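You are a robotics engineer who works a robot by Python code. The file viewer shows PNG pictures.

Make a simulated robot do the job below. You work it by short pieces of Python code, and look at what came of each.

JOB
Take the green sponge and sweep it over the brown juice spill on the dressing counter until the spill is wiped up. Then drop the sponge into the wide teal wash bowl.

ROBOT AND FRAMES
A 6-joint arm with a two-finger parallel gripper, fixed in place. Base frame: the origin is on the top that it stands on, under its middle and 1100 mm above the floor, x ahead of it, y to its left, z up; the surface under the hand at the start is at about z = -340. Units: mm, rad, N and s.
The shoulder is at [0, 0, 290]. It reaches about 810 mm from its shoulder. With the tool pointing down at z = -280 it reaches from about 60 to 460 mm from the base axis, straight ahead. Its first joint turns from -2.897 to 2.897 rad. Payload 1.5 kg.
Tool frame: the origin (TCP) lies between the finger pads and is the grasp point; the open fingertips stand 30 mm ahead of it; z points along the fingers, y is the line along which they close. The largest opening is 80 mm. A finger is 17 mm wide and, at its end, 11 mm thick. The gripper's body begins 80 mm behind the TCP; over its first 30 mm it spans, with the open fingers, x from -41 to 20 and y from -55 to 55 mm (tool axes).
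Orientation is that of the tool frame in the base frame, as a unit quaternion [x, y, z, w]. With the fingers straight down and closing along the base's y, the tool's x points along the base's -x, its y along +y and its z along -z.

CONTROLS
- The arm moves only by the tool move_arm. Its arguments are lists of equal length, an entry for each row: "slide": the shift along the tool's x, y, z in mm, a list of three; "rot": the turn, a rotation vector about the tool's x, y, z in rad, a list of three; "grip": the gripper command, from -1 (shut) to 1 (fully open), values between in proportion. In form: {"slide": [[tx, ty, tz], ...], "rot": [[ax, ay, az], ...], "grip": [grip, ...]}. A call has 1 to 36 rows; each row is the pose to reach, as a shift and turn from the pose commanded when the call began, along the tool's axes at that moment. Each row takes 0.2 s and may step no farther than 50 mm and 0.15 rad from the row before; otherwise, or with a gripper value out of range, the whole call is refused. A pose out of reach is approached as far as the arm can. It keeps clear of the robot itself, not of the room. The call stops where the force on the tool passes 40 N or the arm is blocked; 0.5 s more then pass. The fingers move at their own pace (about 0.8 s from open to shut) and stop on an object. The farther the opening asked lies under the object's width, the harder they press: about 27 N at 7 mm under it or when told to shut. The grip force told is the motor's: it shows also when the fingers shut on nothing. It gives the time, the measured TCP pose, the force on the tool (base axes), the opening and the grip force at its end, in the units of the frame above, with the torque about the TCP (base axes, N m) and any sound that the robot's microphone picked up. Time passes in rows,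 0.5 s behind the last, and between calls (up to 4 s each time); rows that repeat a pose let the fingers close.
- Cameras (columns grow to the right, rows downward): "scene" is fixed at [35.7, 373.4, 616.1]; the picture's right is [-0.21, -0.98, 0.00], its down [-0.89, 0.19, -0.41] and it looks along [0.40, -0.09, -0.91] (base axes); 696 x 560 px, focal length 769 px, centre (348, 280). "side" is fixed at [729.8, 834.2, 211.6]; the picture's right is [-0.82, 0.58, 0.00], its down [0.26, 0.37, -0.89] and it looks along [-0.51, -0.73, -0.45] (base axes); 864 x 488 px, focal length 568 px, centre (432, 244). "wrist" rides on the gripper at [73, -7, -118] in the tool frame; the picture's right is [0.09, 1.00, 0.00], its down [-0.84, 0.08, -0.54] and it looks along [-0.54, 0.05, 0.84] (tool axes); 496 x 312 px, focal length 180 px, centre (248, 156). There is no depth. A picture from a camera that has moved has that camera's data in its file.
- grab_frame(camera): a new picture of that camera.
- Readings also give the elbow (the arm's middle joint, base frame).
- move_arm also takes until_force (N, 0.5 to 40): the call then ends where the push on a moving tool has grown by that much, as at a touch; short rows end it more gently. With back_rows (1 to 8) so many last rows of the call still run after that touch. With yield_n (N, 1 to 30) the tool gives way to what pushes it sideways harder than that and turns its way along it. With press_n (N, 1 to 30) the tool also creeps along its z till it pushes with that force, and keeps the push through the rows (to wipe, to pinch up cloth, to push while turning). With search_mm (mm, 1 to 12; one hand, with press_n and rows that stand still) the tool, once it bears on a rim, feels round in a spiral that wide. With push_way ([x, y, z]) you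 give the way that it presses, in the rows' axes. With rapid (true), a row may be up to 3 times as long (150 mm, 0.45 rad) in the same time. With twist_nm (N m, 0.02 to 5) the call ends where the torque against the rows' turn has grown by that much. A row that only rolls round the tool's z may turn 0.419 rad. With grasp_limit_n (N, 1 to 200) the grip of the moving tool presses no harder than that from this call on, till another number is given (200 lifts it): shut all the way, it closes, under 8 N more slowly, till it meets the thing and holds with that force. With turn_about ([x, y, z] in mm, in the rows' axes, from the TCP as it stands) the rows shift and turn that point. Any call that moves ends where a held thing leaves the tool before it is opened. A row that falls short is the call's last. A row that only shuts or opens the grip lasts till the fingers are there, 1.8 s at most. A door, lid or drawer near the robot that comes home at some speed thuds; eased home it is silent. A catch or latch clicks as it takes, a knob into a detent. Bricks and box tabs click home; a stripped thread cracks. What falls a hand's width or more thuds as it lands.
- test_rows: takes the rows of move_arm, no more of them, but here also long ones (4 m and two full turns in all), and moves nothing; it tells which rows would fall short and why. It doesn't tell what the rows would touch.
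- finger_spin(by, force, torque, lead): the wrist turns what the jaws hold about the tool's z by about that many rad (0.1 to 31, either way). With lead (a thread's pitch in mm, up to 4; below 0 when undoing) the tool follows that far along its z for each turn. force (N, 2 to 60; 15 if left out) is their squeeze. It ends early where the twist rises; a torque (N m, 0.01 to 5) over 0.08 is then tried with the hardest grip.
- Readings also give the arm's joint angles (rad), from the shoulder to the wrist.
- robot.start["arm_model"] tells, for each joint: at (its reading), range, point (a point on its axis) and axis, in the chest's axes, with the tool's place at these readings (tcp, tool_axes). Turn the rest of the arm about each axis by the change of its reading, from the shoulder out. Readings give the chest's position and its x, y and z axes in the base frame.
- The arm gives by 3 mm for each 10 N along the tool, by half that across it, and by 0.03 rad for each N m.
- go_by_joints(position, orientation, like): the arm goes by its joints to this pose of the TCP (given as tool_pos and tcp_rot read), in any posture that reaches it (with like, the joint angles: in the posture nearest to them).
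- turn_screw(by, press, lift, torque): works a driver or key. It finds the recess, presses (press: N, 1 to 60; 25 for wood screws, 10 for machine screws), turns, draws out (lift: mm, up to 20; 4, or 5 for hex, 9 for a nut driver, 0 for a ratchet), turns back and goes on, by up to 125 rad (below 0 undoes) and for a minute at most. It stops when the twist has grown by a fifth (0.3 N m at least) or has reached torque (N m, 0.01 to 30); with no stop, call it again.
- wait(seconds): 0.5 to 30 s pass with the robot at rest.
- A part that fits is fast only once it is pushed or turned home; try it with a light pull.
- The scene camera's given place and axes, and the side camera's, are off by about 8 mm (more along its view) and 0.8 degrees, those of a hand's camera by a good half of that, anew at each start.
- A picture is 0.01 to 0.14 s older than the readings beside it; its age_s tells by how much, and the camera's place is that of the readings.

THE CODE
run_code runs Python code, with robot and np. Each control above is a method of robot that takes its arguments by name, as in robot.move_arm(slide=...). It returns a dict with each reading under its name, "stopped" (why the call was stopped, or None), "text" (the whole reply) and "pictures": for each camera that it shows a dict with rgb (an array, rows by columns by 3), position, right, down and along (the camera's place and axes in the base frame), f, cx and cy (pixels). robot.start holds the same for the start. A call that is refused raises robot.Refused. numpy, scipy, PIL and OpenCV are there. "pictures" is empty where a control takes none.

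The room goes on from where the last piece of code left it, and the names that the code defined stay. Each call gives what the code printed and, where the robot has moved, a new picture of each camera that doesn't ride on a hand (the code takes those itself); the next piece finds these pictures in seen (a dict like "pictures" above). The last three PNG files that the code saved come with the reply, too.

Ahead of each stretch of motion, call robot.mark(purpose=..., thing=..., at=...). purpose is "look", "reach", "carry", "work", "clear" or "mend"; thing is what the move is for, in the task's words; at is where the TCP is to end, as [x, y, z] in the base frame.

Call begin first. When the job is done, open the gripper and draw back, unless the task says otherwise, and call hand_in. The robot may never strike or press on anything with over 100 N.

Request:
begin()

```text
The code runs in /workdir/runs/start0.
time_s: 0.0
tool_pos: [363.9, 275.2, 120.4]
tcp_rot: [0.0, 1.0, 0.001, 0.0]
contact_force: [0.0, -0.4, 0.1]
torque: [0.02, 0.02, 0.03]
width: 79.9
grasp_force: 0.1
joint angles: [-0.648, 0.71, 0.0, 1.541, -0.279, 1.04, 0.367]
elbow: [176.4, 132.8, 500.5]
chest position: [-0.5, -0.7, 289.8]
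chest axes: [[1.0, 0.0004, 0.0], [-0.0004, 1.0, 0.0], [0.0, 0.0, 1.0]]
at 0 s; pictures: scene, side
```

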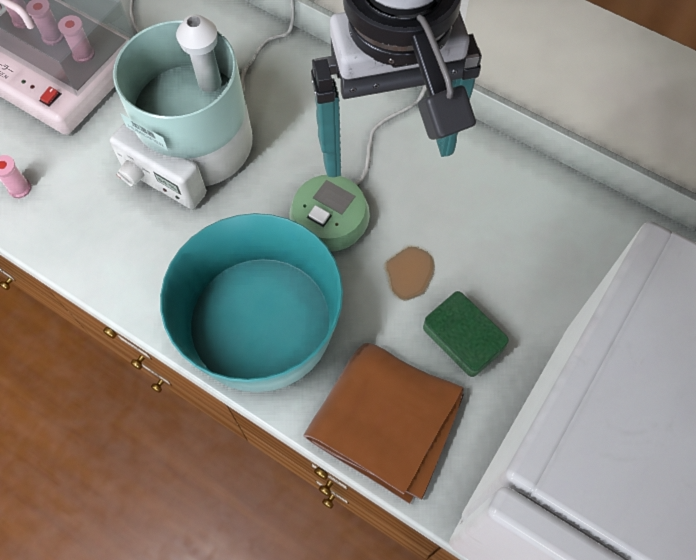

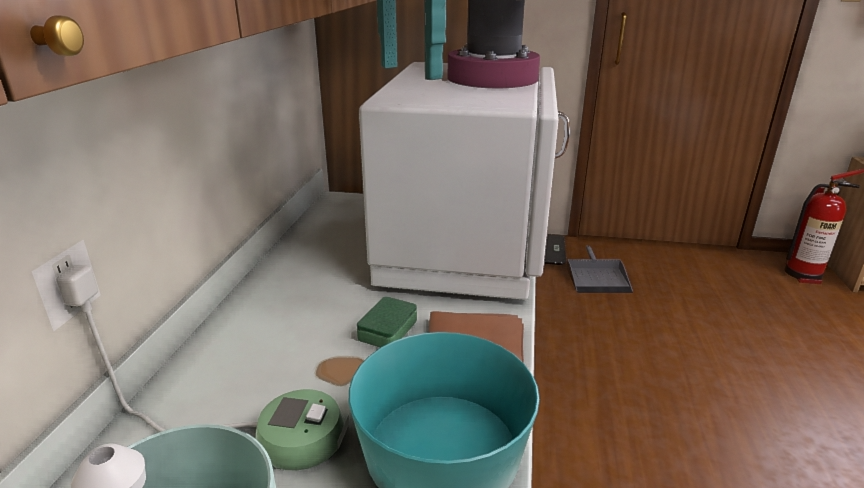

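```python
import numpy as np, cv2
from PIL import Image
from scipy.spatial.transform import Rotation as R
print(robot.start.keys())
print(robot.start['arm_model'])
P={}
for c in ['scene','side','wrist']:
    r=robot.grab_frame(camera=c); P[c]=r['pictures'][c]
    print(c,{k:v for k,v in P[c].items() if k!='rgb'})
def crop(p,x0,y0,x1,y1,s,name):
    im=Image.fromarray(p['rgb']).crop((x0,y0,x1,y1)).resize(((x1-x0)*s,(y1-y0)*s),Image.BICUBIC); im.save(name)
crop(P['scene'],360,220,540,400,6,'a.png')
crop(P['side'],300,270,480,400,6,'b.png')
crop(P['wrist'],0,0,496,312,2,'c.png')
```

```text
dict_keys(['stopped', 'text', 'time_s', 'tool_pos', 'tcp_rot', 'contact_force', 'torque', 'width', 'grasp_force', 'joint angles', 'elbow', 'chest position', 'chest axes', 'pictures', 'arm_model'])
{'at': [-0.64664, 0.71017, 0.0, 1.54113, -0.27838, 1.03952, 0.36669], 'range': [[-2.86234, 2.86234], [-1.46608, 2.05949], [0.0, 0.0], [0.03491, 2.56563], [-2.86234, 2.86234], [-2.86234, 2.86234], [-3.00197, 3.00197]], 'point': [[0.0, 0.0, -100.0], [0.0, 0.0, 0.0], [46.8, 35.4, 68.3], [174.2, 131.5, 208.0], [244.9, 184.9, 174.9], [363.0, 274.1, 55.1], [363.1, 274.1, -14.9]], 'axis': [[0.0, 0.0, -1.0], [-0.6025, 0.7981, 0.0], [0.0, 0.0, 0.0], [-0.6025, 0.7981, 0.0], [0.6204, 0.4684, -0.6291], [-0.3108, 0.8085, -0.4997], [0.0009, 0.001, -1.0]], 'slides': [False, False, False, False, False, False, False], 'tcp': [363.2, 274.3, -169.9], 'tool_axes': [[-1.0, -0.001, -0.0009], [-0.001, 1.0, 0.001], [0.0009, 0.001, -1.0]]}
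scene {'position': array([ 35.7, 373.4, 616.1]), 'right': array([-0.2117, -0.9773,  0.    ]), 'down': array([-0.8916,  0.1931, -0.4096]), 'along': array([ 0.4003, -0.0867, -0.9123]), 'f': 769.3, 'cx': 348.0, 'cy': 280.0, 'age_s': 0.087}
side {'position': array([729.8, 834.2, 211.6]), 'right': array([-0.8168,  0.5769,  0.    ]), 'down': array([ 0.2622,  0.3712, -0.8908]), 'along': array([-0.5139, -0.7276, -0.4545]), 'f': 568.3, 'cx': 432.0, 'cy': 244.0, 'age_s': 0.088}
wrist {'position': array([289.1, 265.6, 237. ]), 'right': array([-9.440e-02,  9.955e-01,  7.000e-04]), 'down': array([0.8357, 0.0788, 0.5435]), 'along': array([ 0.5409,  0.0519, -0.8394]), 'f': 180.3, 'cx': 248.0, 'cy': 156.0, 'age_s': 0.024}
at 0 s; pictures: a.png, b.png, c.png
```

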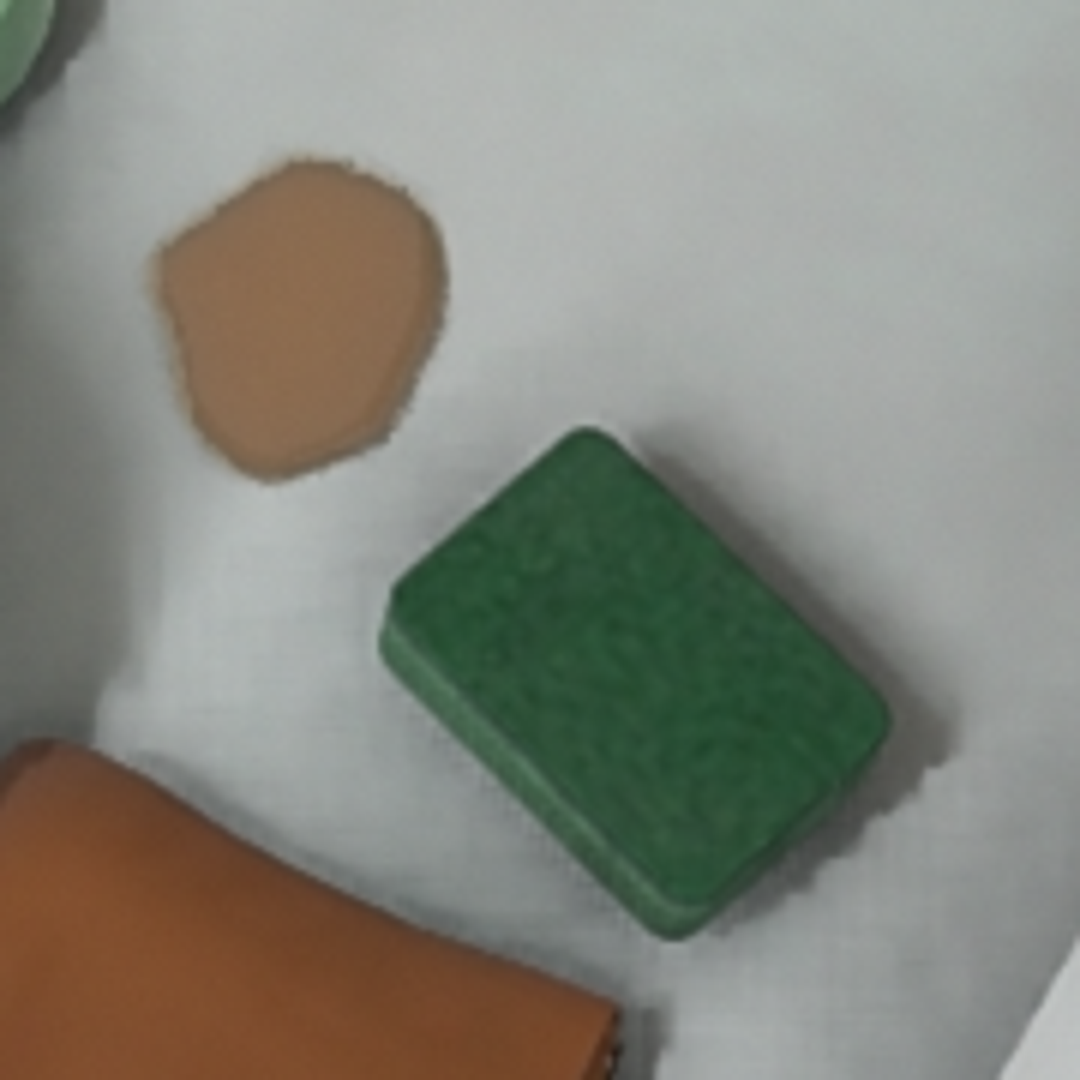

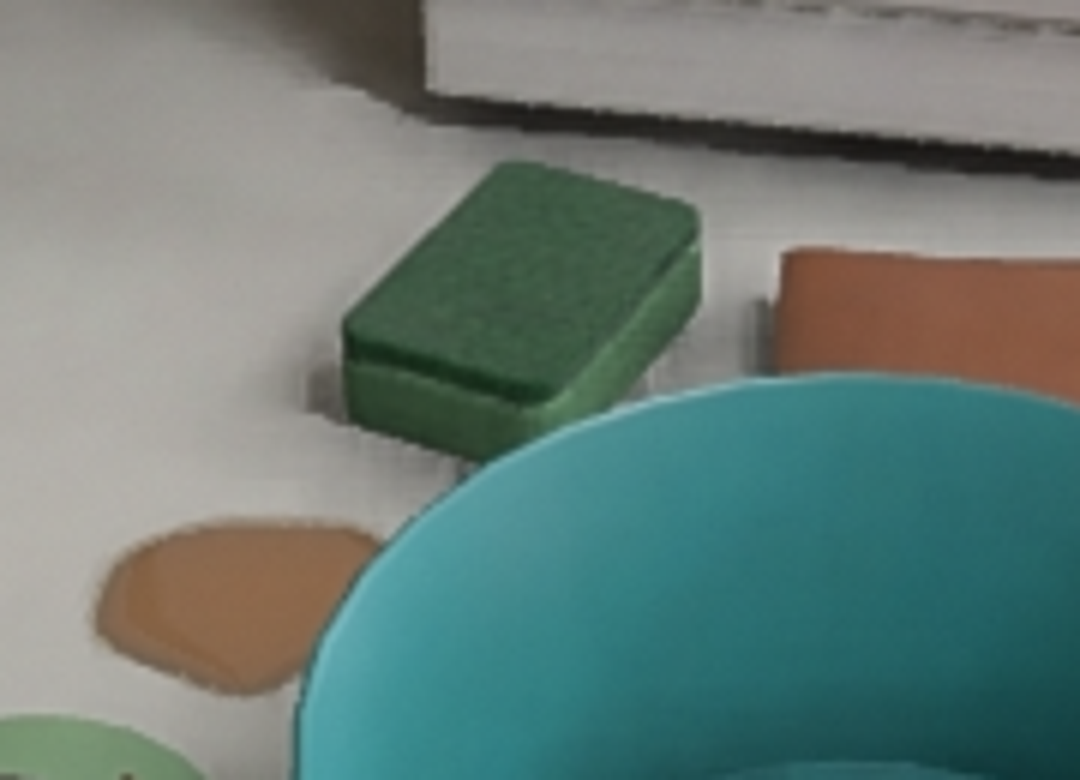

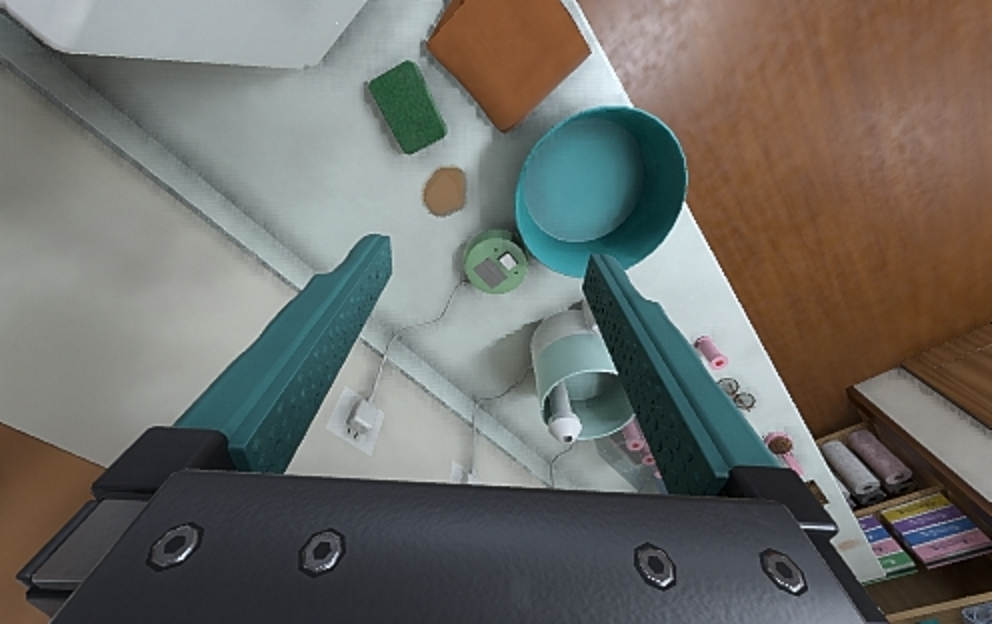

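```python
def ray(p,u,v):
    d=np.array(p['along'])+np.array(p['right'])*(u-p['cx'])/p['f']+np.array(p['down'])*(v-p['cy'])/p['f']
    return np.array(p['position'],float),d/np.linalg.norm(d)
def onz(p,u,v,z):
    o,d=ray(p,u,v); return o+d*(z-o[2])/d[2]
def tri(obs):
    A=np.zeros((3,3));b=np.zeros(3);rs=[ray(*o) for o in obs]
    for o,d in rs:
        M=np.eye(3)-np.outer(d,d);A+=M;b+=M@o
    x=np.linalg.solve(A,b)
    return x,[round(float(np.linalg.norm(np.cross(x-o,d))),1) for o,d in rs]
def proj(p,X):
    d=np.array(X,float)-p['position'];z=d@p['along']
    return np.array([p['cx']+p['f']*(d@p['right'])/z,p['cy']+p['f']*(d@p['down'])/z])
np.set_printoptions(precision=1,suppress=True)
sc=[(588,415),(900,715),(680,915),(380,600)]
sd=[(335,328),(505,152),(710,205),(545,398)]
wr=[(409,157),(365,84),(412,58),(450,135)]
for a,b,c in zip(sc,sd,wr):
    A=(P['scene'],360+a[0]/6,220+a[1]/6);B=(P['side'],300+b[0]/6,270+b[1]/6);C=(P['wrist'],c[0]/2,c[1]/2)
    print(tri([A,B]),tri([A,B,C]),onz(*A,-310),onz(*B,-310),onz(*C,-310))
print('spill')
for a in [(155,265),(305,155),(420,200),(450,290),(385,440),(270,485),(195,420)]:
    print(onz(P['scene'],360+a[0]/6,220+a[1]/6,-340))
for a in [(95,610),(240,695),(230,520),(350,525)]:
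    print('side',onz(P['side'],300+a[0]/6,270+a[1]/6,-340))
for a in [(422,200),(440,168),(465,175),(466,205),(440,216)]:
    print('wr',onz(P['wrist'],a[0]/2,a[1]/2,-340))
print('button',tri([(P['scene'],319,214),(P['side'],316,411),(P['wrist'],508/2,261/2)]))
print('cloth corner',tri([(P['scene'],464,388),(P['side'],431,312)]))
print('fridge', tri([(P['scene'],646,223),(P['side'],360,108)]))
crop(P['scene'],140,150,420,420,4,'a.png')
crop(P['side'],240,310,560,488,4,'b.png')
crop(P['wrist'],170,10,360,160,6,'c.png')
```

```text
(array([ 398. ,  148.2, -315.3]), [3.2, 3.2]) (array([ 396.8,  149.3, -315.2]), [4.7, 1.8, 3.1]) [ 398.6  147.1 -310. ] [ 400.1  158.8 -310. ] [ 393.3  152.4 -310. ]
(array([ 316.7,  101.8, -313.9]), [2.5, 2.5]) (array([ 314.4,   99.7, -314.9]), [4.3, 2.3, 3.9]) [ 317.5  101.  -310. ] [ 318.9  110.1 -310. ] [ 310.7   99.4 -310. ]
(array([ 284.1,  159.7, -313.6]), [2.2, 2.2]) (array([ 281.6,  159.3, -313.9]), [4.2, 1.6, 4.2]) [ 284.8  158.9 -310. ] [ 286.4  166.8 -310. ] [ 277.6  160.2 -310. ]
(array([ 366.6,  203.4, -318.4]), [3.4, 3.4]) (array([ 364.6,  205.4, -317.8]), [5.8, 1.5, 5.0]) [ 366.2  202.4 -310. ] [ 371.1  217.  -310. ] [ 359.7  209.3 -310. ]
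spill
[ 467.5  226.6 -340. ]
[ 487.6  186.2 -340. ]
[ 470.7  163.1 -340. ]
[ 447.1  162.2 -340. ]
[ 414.1  186.1 -340. ]
[ 408.9  214.1 -340. ]
[ 427.9  226.8 -340. ]
side [ 487.1  192.  -340. ]
side [ 472.1  240.6 -340. ]
side [ 443.7  179.5 -340. ]
side [ 419.6  199.  -340. ]
wr [ 461.2  164.4 -340. ]
wr [ 410.2  192.3 -340. ]
wr [ 416.8  230.5 -340. ]
wr [ 462.5  234.3 -340. ]
wr [ 484.4  193.1 -340. ]
button (array([ 537.4,  307.1, -299.1]), [4.6, 1.6, 3.1])
cloth corner (array([ 269.8,  174.8, -326.3]), [3.2, 3.2])
fridge (array([305.8,  36.3,  -4.6]), [0.5, 0.5])
at 0 s; pictures: a.png, b.png, c.png
```

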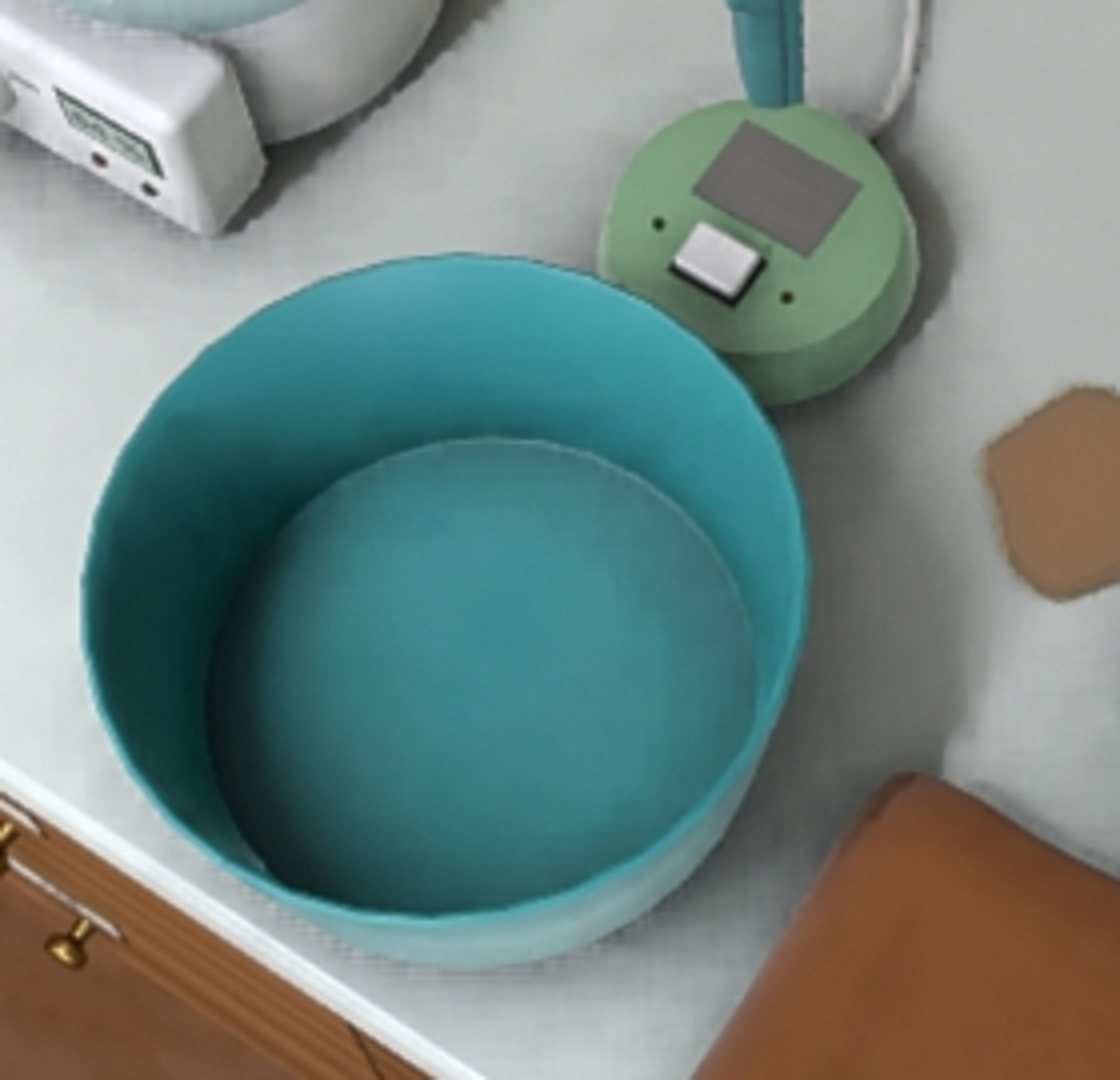

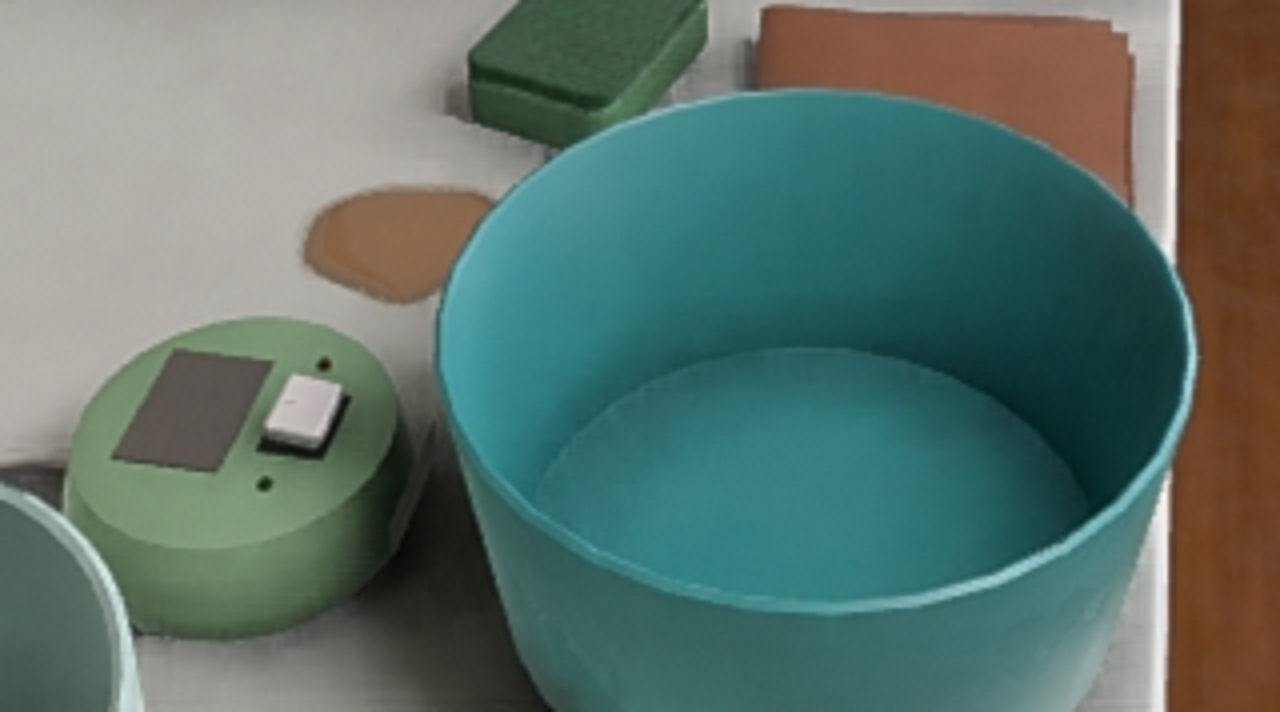

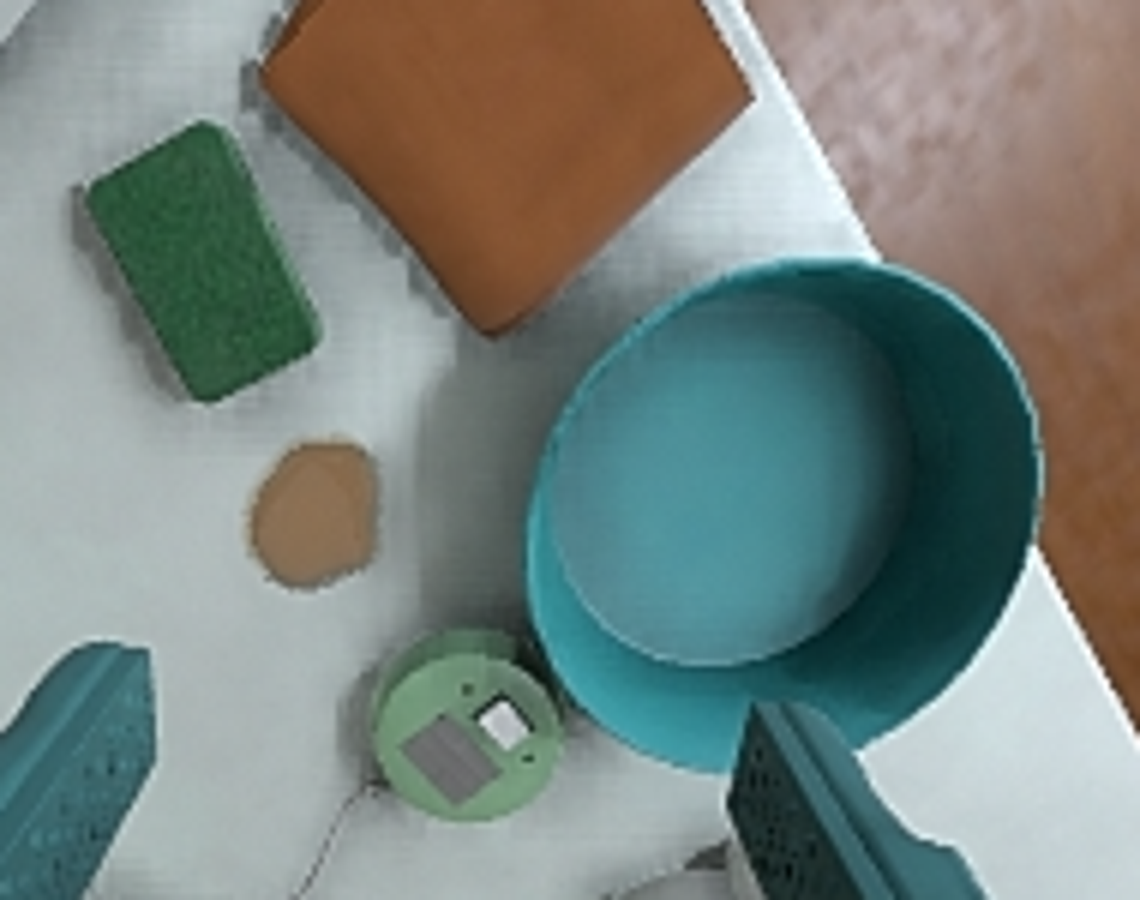

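```python
from scipy.optimize import least_squares
rim_sc=[(465,254),(600,272),(720,352),(790,460),(810,590),(780,715),(690,830),(560,900),(430,920),(280,895),(170,830),(100,720),(82,600),(115,460),(200,350),(330,280)]
rim_sd=[(830,88),(1000,120),(1130,205),(1195,350),(1160,480),(1000,582),(830,612),(650,590),(520,520),(440,390),(455,260),(560,150),(700,100)]
rim_wr=[(830,257),(960,300),(1040,450),(1000,620),(900,720),(720,770),(600,730),(530,590),(550,430),(640,320)]
obs=[(P['scene'],140+u/4,150+v/4) for u,v in rim_sc]+[(P['side'],240+u/4,310+v/4) for u,v in rim_sd]+[(P['wrist'],170+u/6,10+v/6) for u,v in rim_wr]
f=lambda x:[np.linalg.norm(onz(*o,x[2])[:2]-x[:2])-x[3] for o in obs]
s=least_squares(f,[400,400,-230,110]);print('bowl',s.x,np.abs(s.fun).max())
print('bowl floor',[onz(P['scene'],140+u/4,150+v/4,-338) for u,v in [(490,437),(205,700),(755,690)]])
print('green dev',[onz(P['scene'],140+u/4,150+v/4,-342) for u,v in [(770,405),(860,370),(917,280)]])
print('fridge top edge',[onz(P['scene'],u,v,0) for u,v in [(646,223),(696,245),(508,475),(497,490),(485,520)]])
print('fridge bottom', [onz(P['side'],u,v,-342) for u,v in [(371,290),(528,304)]],[onz(P['scene'],u,v,-342) for u,v in [(452,540),(568,325)]])
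print('cloth',[onz(P['scene'],u,v,-330) for u,v in [(367,343),(464,388),(420,499),(305,436)]])
crop(P['scene'],420,200,696,560,3,'a.png')
crop(P['side'],320,0,620,330,3,'b.png')
crop(P['scene'],280,0,520,200,4,'c.png')
```

```text
bowl [ 418.4  413.2 -246.3  112. ] 6.307910389777106
bowl floor [array([ 509.8,  391.1, -338. ]), array([ 434.4,  499.5, -338. ]), array([ 399.3,  320.8, -338. ])]
green dev [array([ 503.4,  294.1, -342. ]), array([ 510.1,  260.7, -342. ]), array([ 540.7,  233.3, -342. ])]
fridge top edge [array([304.2,  38.4,   0. ]), array([273.6,   2.8,   0. ]), array([114.7, 227.3,   0. ]), array([105.4, 239.1,   0. ]), array([ 85.7, 254.6,   0. ])]
fridge bottom [array([ 304. ,   35.8, -342. ]), array([  99.9,  237.8, -342. ])] [array([  99.8,  233.4, -342. ]), array([ 330. ,   10.2, -342. ])]
cloth [array([ 357.8,  278.4, -330. ]), array([ 273. ,  171.5, -330. ]), array([ 152.2,  260.1, -330. ]), array([ 255.6,  380.1, -330. ])]
at 0 s; pictures: a.png, b.png, c.png
```

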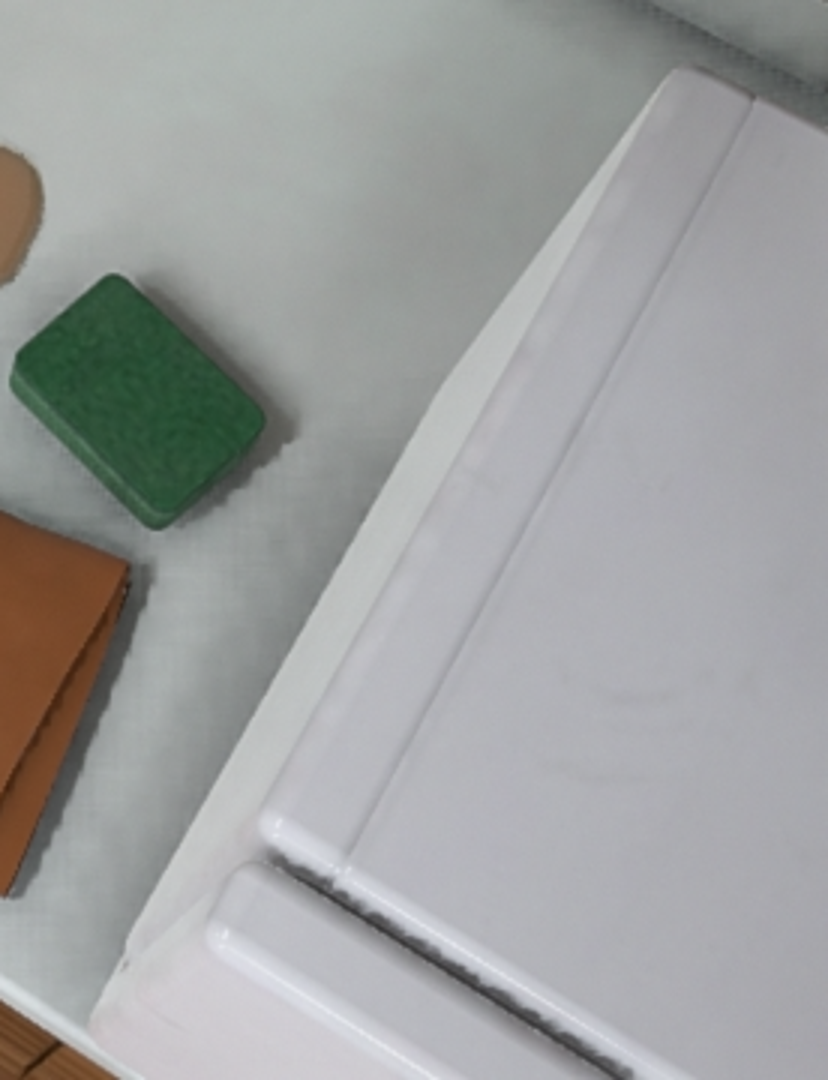

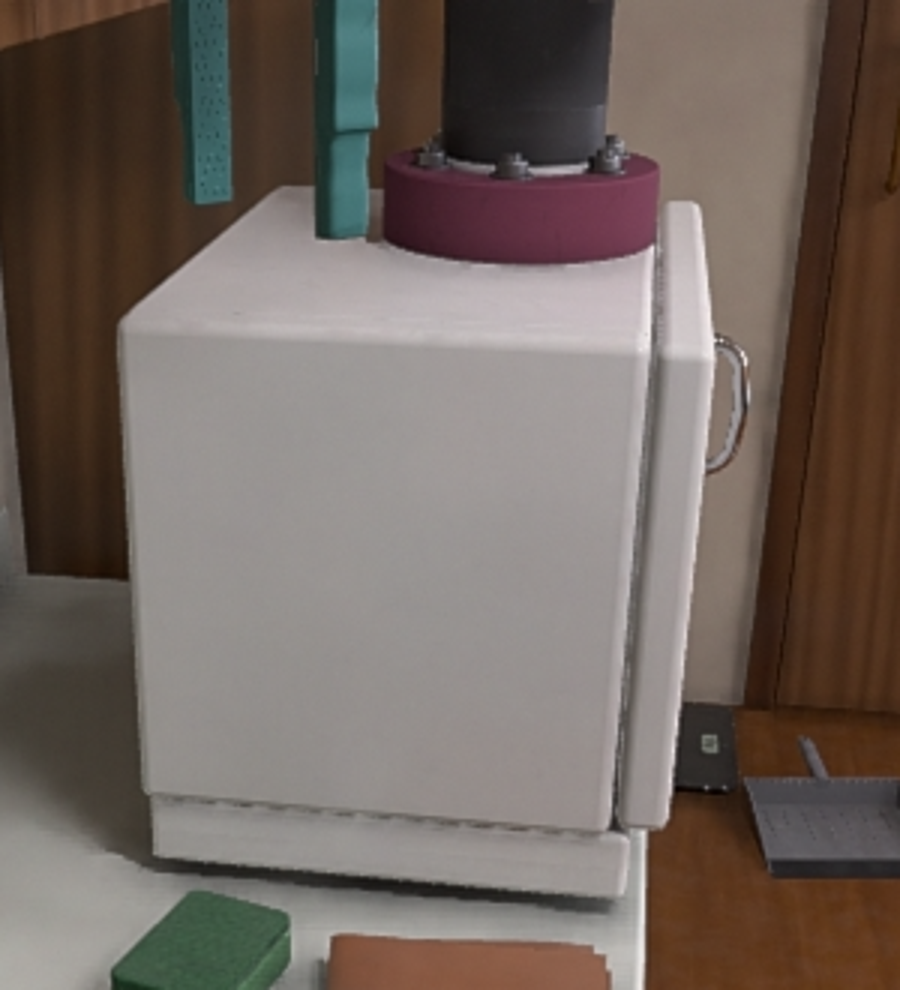

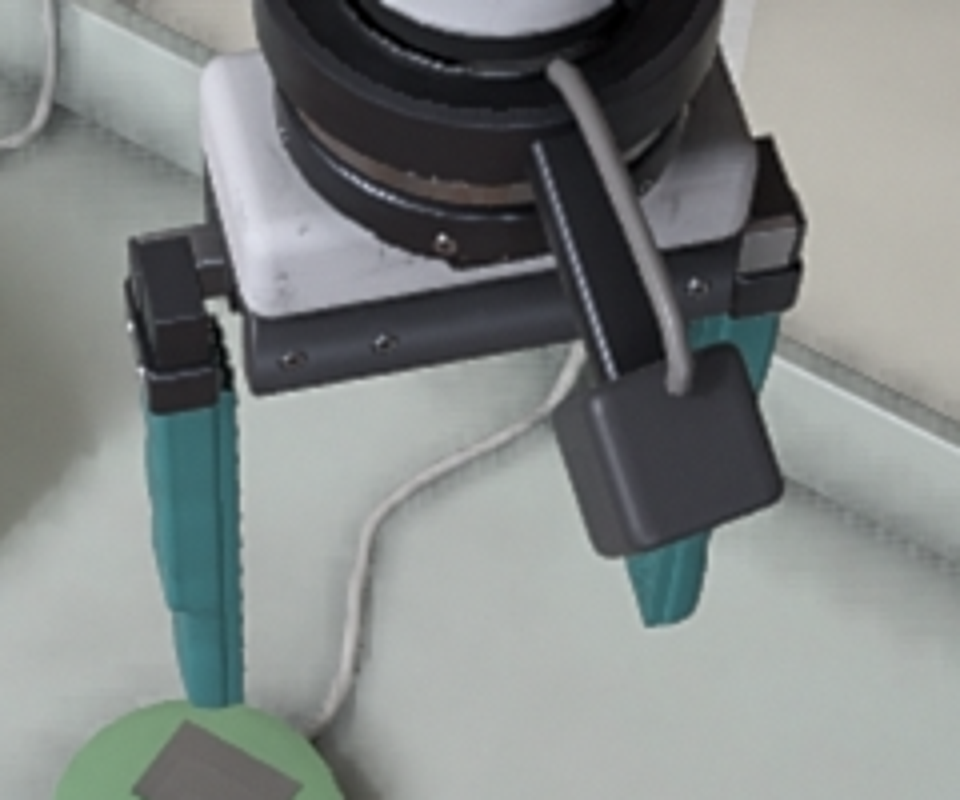

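```python
wdir=np.array([1,-1,0])/np.sqrt(2); ndir=np.array([1,1,0])/np.sqrt(2)
def onplane(p,u,v,n,c):
    o,d=ray(p,u,v); return o+d*(c-o@n)/(d@n)
print('wall foot',[(onz(P['scene'],u,v,-342)@wdir).round() for u,v in [(500,130),(650,205)]],[(onz(P['side'],u,v,-342)@wdir).round() for u,v in [(130,408),(300,222)]])
W=385
print('cab bottom on wall',[onplane(P['scene'],u,v,wdir,W) for u,v in [(590,0),(696,30)]],[onplane(P['wrist'],u/2,v/2,wdir,W) for u,v in [(0,425),(100,465)]])
for z in (50,100,150):
    print(z,[(onz(P['side'],u,v,z).round(),(onz(P['side'],u,v,z)@wdir).round()) for u,v in [(8,101),(240,38),(370,3)]])
am=robot.start['arm_model']; q0=np.array(am['at']); pts=np.array(am['point']); axs=np.array(am['axis'],float); rng=np.array(am['range'])
CH=np.array([0,0,290.])
def fk(q):
    Rm=np.eye(3);t=np.zeros(3);PP=[]
    for i in range(7):
        PP.append(Rm@pts[i]+t+CH)
        if i==2: continue
        a=axs[i]/np.linalg.norm(axs[i]); Ri=R.from_rotvec(a*(q[i]-q0[i])).as_matrix()
        t=Rm@(pts[i]-Ri@pts[i])+t; Rm=Rm@Ri
    return Rm@np.array(am['tcp'])+t+CH, Rm@np.array(am['tool_axes']).T, np.array(PP)
idx=[0,1,3,4,5,6]
def ik(p,Rm,qs):
    def f(x):
        q=np.zeros(7);q[idx]=x;a,b,_=fk(q)
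        return np.r_[a-p,200*R.from_matrix(b@Rm.T).as_rotvec(),0.5*(x-qs[idx])]
    s=least_squares(f,qs[idx]);q=np.zeros(7);q[idx]=s.x
    return q,np.linalg.norm(s.fun[:6])
def ori(p,yaw,tilt):
    # yaw: azimuth (deg) of the tool's x when upright; tilt outward in the arm's plane
    az=np.arctan2(p[1],p[0]);y=np.radians(yaw)
    x=np.array([np.cos(y),np.sin(y),0]);z=np.array([0,0,-1.]);M=np.c_[x,np.cross(z,x),z]
    return R.from_rotvec(np.radians(tilt)*np.array([np.sin(az),-np.cos(az),0])).as_matrix()@M
np.set_printoptions(precision=2,suppress=True)
p0=np.array(robot.start['tool_pos']);R0=R.from_quat(robot.start['tcp_rot']).as_matrix()
p1=np.array([333,151,-304.]);q=q0.copy()
for s in np.linspace(0,1,21):
    p=p0+(p1-p0)*s;M=ori(p,180-150*s,12*s);q,e=ik(p,M,q);print(p,q,round(e,1),fk(q)[2][3],fk(q)[2][5])
for r_ in np.linspace(380,490,12):
    p=np.array([r_*np.cos(.41),r_*np.sin(.41),-306]);q,e=ik(p,ori(p,24,12),q);print(r_,q,round(e,1))
```

```text
wall foot [np.float64(453.0), np.float64(455.0)] [np.float64(434.0), np.float64(431.0)]
cab bottom on wall [array([552.9,   8.5,  16.4]), array([477.8, -66.7,  36.4])] [array([507.4, -37. ,  80.1]), array([548.5,   4. ,  78.8])]
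50 [(array([751., -44.,  50.]), np.float64(562.0)), (array([ 321., -464.,   50.]), np.float64(555.0)), (array([ -399., -1162.,    50.]), np.float64(540.0))]
100 [(array([744., 228., 100.]), np.float64(365.0)), (array([447., -62., 100.]), np.float64(360.0)), (array([ -50., -544.,  100.]), np.float64(350.0))]
150 [(array([738., 500., 150.]), np.float64(168.0)), (array([574., 339., 150.]), np.float64(166.0)), (array([300.,  73., 150.]), np.float64(160.0))]
[363.9 275.2 120.4] [-0.65  0.71  0.    1.53 -0.28  1.05  0.37] 0.0 [174.67 132.07 497.24] [363.9  275.23 345.4 ]
[362.35 268.99  99.18] [-0.64  0.73  0.    1.58 -0.25  0.95  0.52] 0.0 [179.23 133.02 492.69] [360.46 267.61 324.17]
[360.81 262.78  77.96] [-0.63  0.76  0.    1.63 -0.22  0.85  0.67] 0.0 [184.58 134.4  486.9 ] [356.99 260.02 302.91]
[359.26 256.57  56.74] [-0.62  0.79  0.    1.67 -0.2   0.76  0.82] 0.0 [190.62 136.1  479.85] [353.49 252.47 281.63]
[357.72 250.36  35.52] [-0.61  0.83  0.    1.7  -0.17  0.67  0.96] 0.0 [197.25 138.02 471.5 ] [349.97 244.97 260.32]
[356.17 244.15  14.3 ] [-0.6   0.86  0.    1.73 -0.15  0.58  1.11] 0.0 [204.34 140.04 461.86] [346.42 237.5  238.99]
[354.63 237.94  -6.92] [-0.59  0.91  0.    1.74 -0.13  0.49  1.25] 0.0 [211.74 142.04 450.91] [342.85 230.07 217.63]
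[353.08 231.73 -28.14] [-0.58  0.96  0.    1.76 -0.1   0.41  1.39] 0.0 [219.3  143.91 438.66] [339.25 222.7  196.25]
[351.54 225.52 -49.36] [-0.57  1.01  0.    1.76 -0.08  0.33  1.53] 0.0 [226.86 145.51 425.14] [335.63 215.36 174.85]
[350.   219.31 -70.58] [-0.56  1.06  0.    1.77 -0.06  0.26  1.67] 0.0 [234.23 146.76 410.41] [331.98 208.08 153.42]
[348.45 213.1  -91.8 ] [-0.55  1.12  0.    1.76 -0.05  0.18  1.81] 0.0 [241.26 147.54 394.53] [328.31 200.84 131.96]
[ 346.9   206.89 -113.02] [-0.54  1.18  0.    1.75 -0.03  0.12  1.95] 0.0 [247.78 147.77 377.6 ] [324.61 193.66 110.48]
[ 345.36  200.68 -134.24] [-0.53  1.24  0.    1.73 -0.01  0.06  2.08] 0.0 [253.62 147.37 359.72] [320.89 186.53  88.98]
[ 343.81  194.47 -155.46] [-0.51  1.3   0.    1.71  0.05 -0.    2.16] 0.0 [258.64 146.31 341.01] [317.14 179.48  67.45]
[ 342.27  188.26 -176.68] [-0.5   1.37  0.    1.68  0.02 -0.05  2.35] 0.0 [262.71 144.52 321.6 ] [313.37 172.46  45.9 ]
[ 340.73  182.05 -197.9 ] [-0.49  1.43  0.    1.64  0.03 -0.1   2.48] 0.0 [265.71 142.   301.6 ] [309.58 165.51  24.32]
[ 339.18  175.84 -219.12] [-0.48  1.5   0.    1.59  0.04 -0.14  2.61] 0.0 [267.54 138.73 281.11] [305.76 158.62   2.72]
[ 337.63  169.63 -240.34] [-0.47  1.57  0.    1.54  0.04 -0.17  2.73] 0.0 [268.08 134.72 260.24] [301.93 151.8  -18.91]
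[ 336.09  163.42 -261.56] [-0.45  1.64  0.    1.48  0.05 -0.2   2.86] 0.0 [267.23 129.98 239.05] [298.07 145.05 -40.56]
[ 334.55  157.21 -282.78] [-0.44  1.71  0.    1.42  0.06 -0.22  2.98] 0.0 [264.87 124.52 217.6 ] [294.19 138.37 -62.23]
[ 333.  151. -304.] [-0.43  1.79  0.    1.34  0.06 -0.23  3.1 ] 0.0 [260.85 118.34 195.91] [290.29 131.77 -83.93]
380.0 [-0.41  1.8   0.    1.27  0.04 -0.17  3.17] 0.0
390.0 [-0.41  1.81  0.    1.23  0.03 -0.12  3.16] 0.0
400.0 [-0.41  1.82  0.    1.18  0.02 -0.08  3.15] 0.0
410.0 [-0.41  1.83  0.    1.13  0.01 -0.03  3.14] 0.0
420.0 [-0.41  1.84  0.    1.07 -0.01  0.02  3.13] 0.0
430.0 [-0.41  1.86  0.    1.01 -0.02  0.07  3.12] 0.0
440.0 [-0.41  1.88  0.    0.94 -0.03  0.13  3.1 ] 0.0
450.0 [-0.41  1.9   0.    0.87 -0.05  0.18  3.09] 0.0
460.0 [-0.41  1.93  0.    0.79 -0.06  0.25  3.07] 0.0
470.0 [-0.41  1.96  0.    0.69 -0.08  0.32  3.05] 0.0
480.0 [-0.41  2.01  0.    0.57 -0.1   0.41  3.03] 0.0
490.0 [-0.41  2.09  0.    0.37 -0.14  0.54  3.  ] 0.0
at 0 s; pictures: none, as the robot has not moved
```

```python
def ori2(yaw,tilt,side=0):
    y=np.radians(yaw);x=np.array([np.cos(y),np.sin(y),0]);z=np.array([0,0,-1.]);M=np.c_[x,np.cross(z,x),z]
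    return M@R.from_rotvec([0,np.radians(tilt),0]).as_matrix()@R.from_rotvec([np.radians(side),0,0]).as_matrix()
S=np.array([339.4,153.4,-333.])
for tilt in (12,14,16):
  for side in (-2,-1,0,1,2):
    M=ori2(30,tilt,side);p=S-30*M[:,2]
    q,e=ik(p,M,np.array([-0.43,1.79,0,1.34,0.06,-0.23,3.1]));w=fk(q)[2]
    print(tilt,side,q,round(e,1),'wrist gap',round(w[5]@ndir-242,1),round(w[4]@ndir-242,1))
for tilt in (12,14):
 for dy in (5,10,15,20,30):
  for r_ in (480,490):
    M=ori2(23.7+dy,tilt);p=np.array([r_*np.cos(.4136),r_*np.sin(.4136),-335])-30*M[:,2]
    q,e=ik(p,M,np.array([-0.41,2.0,0,.6,-0.1,0.4,3.0]));print(tilt,dy,r_,q,round(e,1))
```

```text
12 -2 [-0.44  1.79  0.    1.35  0.14 -0.24  3.03] 0.0 wrist gap 57.6 56.1
12 -1 [-0.42  1.79  0.    1.34  0.04 -0.23  3.12] 0.0 wrist gap 56.4 54.7
12 0 [-0.41  1.79  0.    1.34 -0.06 -0.23  3.21] 0.0 wrist gap 55.2 53.2
12 1 [-0.39  1.79  0.    1.34 -0.17 -0.23  3.29] 0.0 wrist gap 54.1 51.7
12 2 [-0.38  1.79  0.    1.34 -0.28 -0.23  3.39] 0.0 wrist gap 52.9 50.2
14 -2 [-0.43  1.79  0.    1.37  0.13 -0.31  3.08] 0.0 wrist gap 49.2 53.0
14 -1 [-0.42  1.79  0.    1.37  0.05 -0.31  3.15] 0.0 wrist gap 48.0 51.5
14 0 [-0.41  1.79  0.    1.37 -0.03 -0.3   3.21] 0.0 wrist gap 46.9 50.1
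14 1 [-0.39  1.79  0.    1.37 -0.12 -0.3   3.27] 0.0 wrist gap 45.7 48.5
14 2 [-0.38  1.79  0.    1.36 -0.2  -0.3   3.34] 0.0 wrist gap 44.6 46.9
16 -2 [-0.43  1.8   0.    1.39  0.13 -0.38  3.12] 0.0 wrist gap 40.9 49.7
16 -1 [-0.42  1.8   0.    1.39  0.06 -0.38  3.17] 0.0 wrist gap 39.7 48.3
16 0 [-0.4   1.8   0.    1.39 -0.01 -0.38  3.22] 0.0 wrist gap 38.6 46.7
16 1 [-0.39  1.8   0.    1.39 -0.08 -0.37  3.27] 0.0 wrist gap 37.4 45.2
16 2 [-0.37  1.8   0.    1.38 -0.15 -0.37  3.32] 0.0 wrist gap 36.3 43.6
12 5 480 [-0.4   1.98  0.    0.65 -0.02  0.35  2.89] 0.0
12 5 490 [-0.4   2.03  0.    0.51 -0.06  0.45  2.88] 0.0
12 10 480 [-0.39  1.98  0.    0.64  0.04  0.36  2.73] 0.0
12 10 490 [-0.39  2.04  0.    0.5  -0.01  0.46  2.74] 0.0
12 15 480 [-0.38  1.99  0.    0.63  0.09  0.38  2.58] 0.0
12 15 490 [-0.38  2.05  0.    0.48  0.03  0.48  2.6 ] 0.0
12 20 480 [-0.37  1.99  0.    0.61  0.13  0.41  2.44] 0.0
12 20 490 [-0.37  2.06  0.    0.45  0.05  0.51  2.46] 0.0
12 30 480 [-0.35  2.02  0.    0.55  0.17  0.48  2.18] 0.0
12 30 490 [-0.35  2.12  0.    0.33  0.07  0.62  2.21] 0.0
14 5 480 [-0.4   1.95  0.    0.73  0.05  0.25  2.87] 0.0
14 5 490 [-0.4   2.    0.    0.61  0.    0.33  2.88] 0.0
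14 10 480 [-0.39  1.96  0.    0.72  0.14  0.27  2.68] 0.0
14 10 490 [-0.39  2.    0.    0.6   0.07  0.35  2.71] 0.0
14 15 480 [-0.38  1.96  0.    0.7   0.22  0.29  2.5 ] 0.0
14 15 490 [-0.38  2.01  0.    0.59  0.13  0.37  2.54] 0.0
14 20 480 [-0.36  1.97  0.    0.68  0.27  0.32  2.34] 0.0
14 20 490 [-0.36  2.02  0.    0.56  0.17  0.4   2.39] 0.0
14 30 480 [-0.34  1.99  0.    0.62  0.31  0.4   2.07] 0.0
14 30 490 [-0.34  2.05  0.    0.47  0.2   0.5   2.13] 0.0
at 0 s; pictures: none, as the robot has not moved
```

```python
cmd=[p0.copy(),R0.copy()]
def rows(poses,grip,base=None):
    b=base or cmd
    sl=[(b[1].T@(p-b[0])).tolist() for p,M in poses]; ro=[R.from_matrix(b[1].T@M).as_rotvec().tolist() for p,M in poses]
    g=list(grip) if hasattr(grip,'__len__') else [grip]*len(poses)
    return dict(slide=sl,rot=ro,grip=[float(x) for x in g])
def ease(n,a=0.25):
    t=np.linspace(0,1,n*20+1);v=np.minimum(1,np.minimum(t,1-t)/a);s=np.cumsum(v);s=(s-s[0])/(s[-1]-s[0]);return s[20::20]
Mg=ori2(30,12,-3)@R.from_rotvec([0,0,np.radians(-1.5)]).as_matrix()
pg=S-30*Mg[:,2]
qg,e=ik(pg,Mg,np.array([-0.43,1.79,0,1.34,0.2,-0.23,2.9]));print(pg,qg,fk(qg)[2][5]@ndir-242,Mg)
pp=pg+np.array([17,10,65.])
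Mp=ori2(30,12,-2.5)@R.from_rotvec([0,0,np.radians(-1.5)]).as_matrix()
qp,e=ik(pp,Mp,qg);print(pp,qp,fk(qp)[2][5]@ndir-242)
qs,_=ik(p0,R0,q0)
poses=[fk(qs+(qp-qs)*s)[:2] for s in ease(25,0.2)]
for (p,M),s in zip(poses,ease(25,0.2)): print(p,M[:,2],qs+(qp-qs)*s)
t=robot.test_rows(**rows(poses+[((pp+pg)/2,Mg),(pg,Mg)],1));print(t)
```

```text
[ 333.22  151.65 -303.7 ] [-0.45  1.79  0.    1.35  0.24 -0.24  2.93] 58.77545967341598 [[ 0.83  0.51  0.21]
 [ 0.51 -0.86  0.06]
 [ 0.21  0.06 -0.98]]
[ 350.22  161.65 -238.7 ] [-0.45  1.57  0.    1.54  0.21 -0.21  2.95] 77.33991955895402
[364.5  275.17 118.34] [ 0.  0. -1.] [-0.65  0.72  0.    1.53 -0.28  1.04  0.38]
[366.19 275.04 112.35] [ 0.    0.01 -1.  ] [-0.64  0.73  0.    1.53 -0.27  1.02  0.42]
[368.87 274.71 102.41] [ 0.    0.01 -1.  ] [-0.64  0.75  0.    1.54 -0.26  0.99  0.48]
[372.35 274.02  88.53] [ 0.01  0.02 -1.  ] [-0.63  0.78  0.    1.54 -0.24  0.94  0.57]
[376.37 272.72  70.7 ] [ 0.01  0.02 -1.  ] [-0.62  0.82  0.    1.54 -0.22  0.89  0.69]
[380.24 270.76  51.01] [ 0.02  0.03 -1.  ] [-0.61  0.86  0.    1.54 -0.19  0.82  0.82]
[383.49 268.22  31.39] [ 0.03  0.04 -1.  ] [-0.6   0.91  0.    1.54 -0.17  0.76  0.95]
[386.11 265.13  11.86] [ 0.03  0.05 -1.  ] [-0.59  0.95  0.    1.54 -0.14  0.7   1.08]
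[388.1  261.46  -7.54] [ 0.04  0.05 -1.  ] [-0.58  0.99  0.    1.54 -0.12  0.63  1.21]
[389.46 257.23 -26.78] [ 0.05  0.06 -1.  ] [-0.57  1.04  0.    1.54 -0.1   0.57  1.34]
[390.17 252.44 -45.81] [ 0.06  0.07 -1.  ] [-0.56  1.08  0.    1.54 -0.07  0.51  1.46]
[390.23 247.09 -64.6 ] [ 0.07  0.07 -0.99] [-0.55  1.12  0.    1.54 -0.05  0.45  1.59]
[389.63 241.2  -83.13] [ 0.08  0.08 -0.99] [-0.54  1.16  0.    1.54 -0.02  0.38  1.72]
[ 388.37  234.78 -101.34] [ 0.09  0.08 -0.99] [-0.53  1.21  0.    1.54  0.    0.32  1.85]
[ 386.43  227.84 -119.22] [ 0.1   0.08 -0.99] [-0.52  1.25  0.    1.54  0.03  0.26  1.98]
[ 383.83  220.39 -136.72] [ 0.12  0.08 -0.99] [-0.51  1.29  0.    1.54  0.05  0.19  2.11]
[ 380.53  212.47 -153.82] [ 0.13  0.08 -0.99] [-0.5   1.34  0.    1.54  0.07  0.13  2.24]
[ 376.55  204.08 -170.47] [ 0.14  0.08 -0.99] [-0.49  1.38  0.    1.54  0.1   0.07  2.37]
[ 371.88  195.26 -186.64] [ 0.15  0.08 -0.98] [-0.48  1.42  0.    1.54  0.12  0.01  2.5 ]
[ 366.51  186.03 -202.31] [ 0.17  0.08 -0.98] [-0.47  1.46  0.    1.54  0.15 -0.06  2.63]
[ 361.12  177.45 -215.88] [ 0.18  0.07 -0.98] [-0.46  1.5   0.    1.54  0.17 -0.11  2.74]
[ 356.54  170.59 -226.1 ] [ 0.19  0.07 -0.98] [-0.46  1.53  0.    1.54  0.19 -0.16  2.83]
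[ 353.07  165.62 -233.2 ] [ 0.2   0.07 -0.98] [-0.45  1.55  0.    1.54  0.2  -0.19  2.89]
[ 350.93  162.62 -237.37] [ 0.2   0.07 -0.98] [-0.45  1.57  0.    1.54  0.2  -0.21  2.93]
[ 350.22  161.65 -238.7 ] [ 0.2   0.07 -0.98] [-0.45  1.57  0.    1.54  0.21 -0.21  2.95]
{'stopped': None, 'text': 'every row is in reach', 'every row is in reach': '', 'pictures': {}}
at 0 s; pictures: scene, side
```

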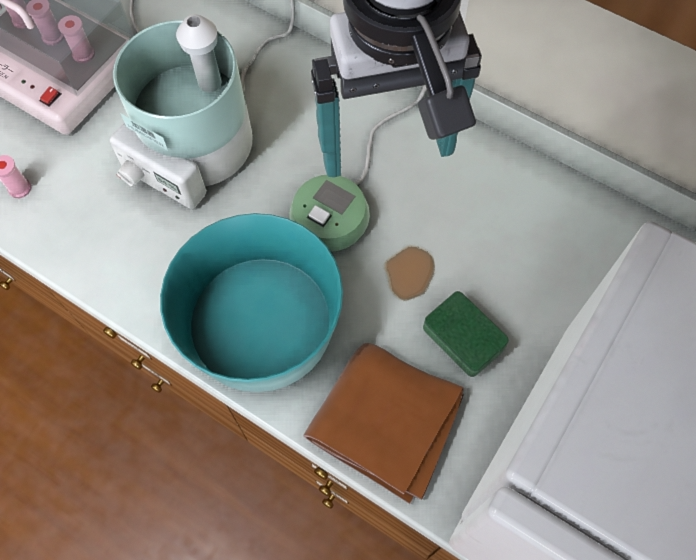

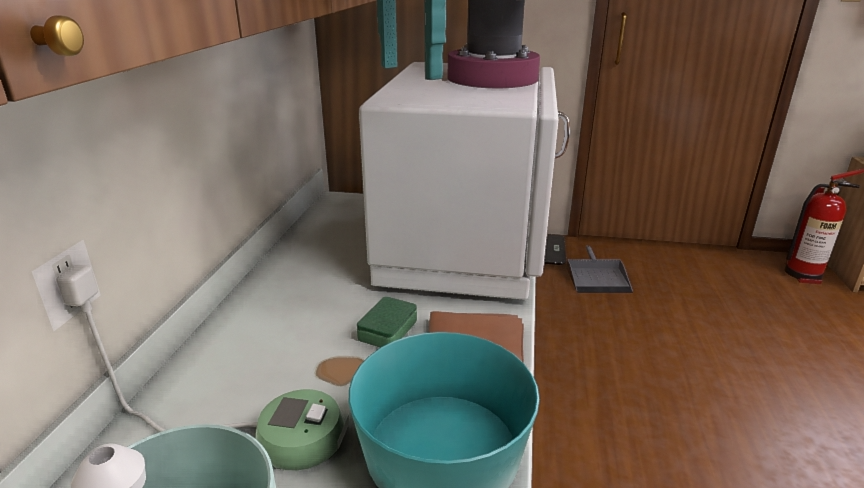

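```python
def go(poses,grip,**kw):
    r=robot.move_arm(**rows(poses,grip),**kw)
    print(r['text'])
    if r['stopped'] is None and 'press_n' not in kw:
        cmd[0],cmd[1]=poses[-1][0].copy(),poses[-1][1].copy()
    else:
        cmd[0],cmd[1]=np.array(r['tool_pos'],float),R.from_quat(r['tcp_rot']).as_matrix()
    return r
robot.mark(purpose='reach',thing='green sponge',at=pg.tolist())
r=go(poses,1)
Q={c:robot.grab_frame(camera=c)['pictures'][c] for c in ['scene','side','wrist']}
crop(Q['wrist'],0,0,496,312,3,'c.png')
crop(Q['side'],260,0,560,400,3,'b.png')
```

```text
time_s: 5.6
tool_pos: [350.2, 159.9, -237.8]
tcp_rot: [0.957, 0.269, 0.107, -0.004]
contact_force: [-0.2, -0.4, -0.5]
torque: [0.01, 0.03, 0.0]
width: 79.9
grasp_force: 0.0
joint angles: [-0.447, 1.571, 0.0, 1.545, 0.208, -0.216, 2.943]
elbow: [272.3, 130.3, 261.5]
joints allow a turn about the tool's z of: [0.0, -5.934]
chest position: [-0.5, -0.7, 289.8]
chest axes: [[1.0, 0.0, 0.0], [0.0, 1.0, 0.0], [0.0, 0.0, 1.0]]
at 6 s; pictures: scene, side, c.png, b.png
```

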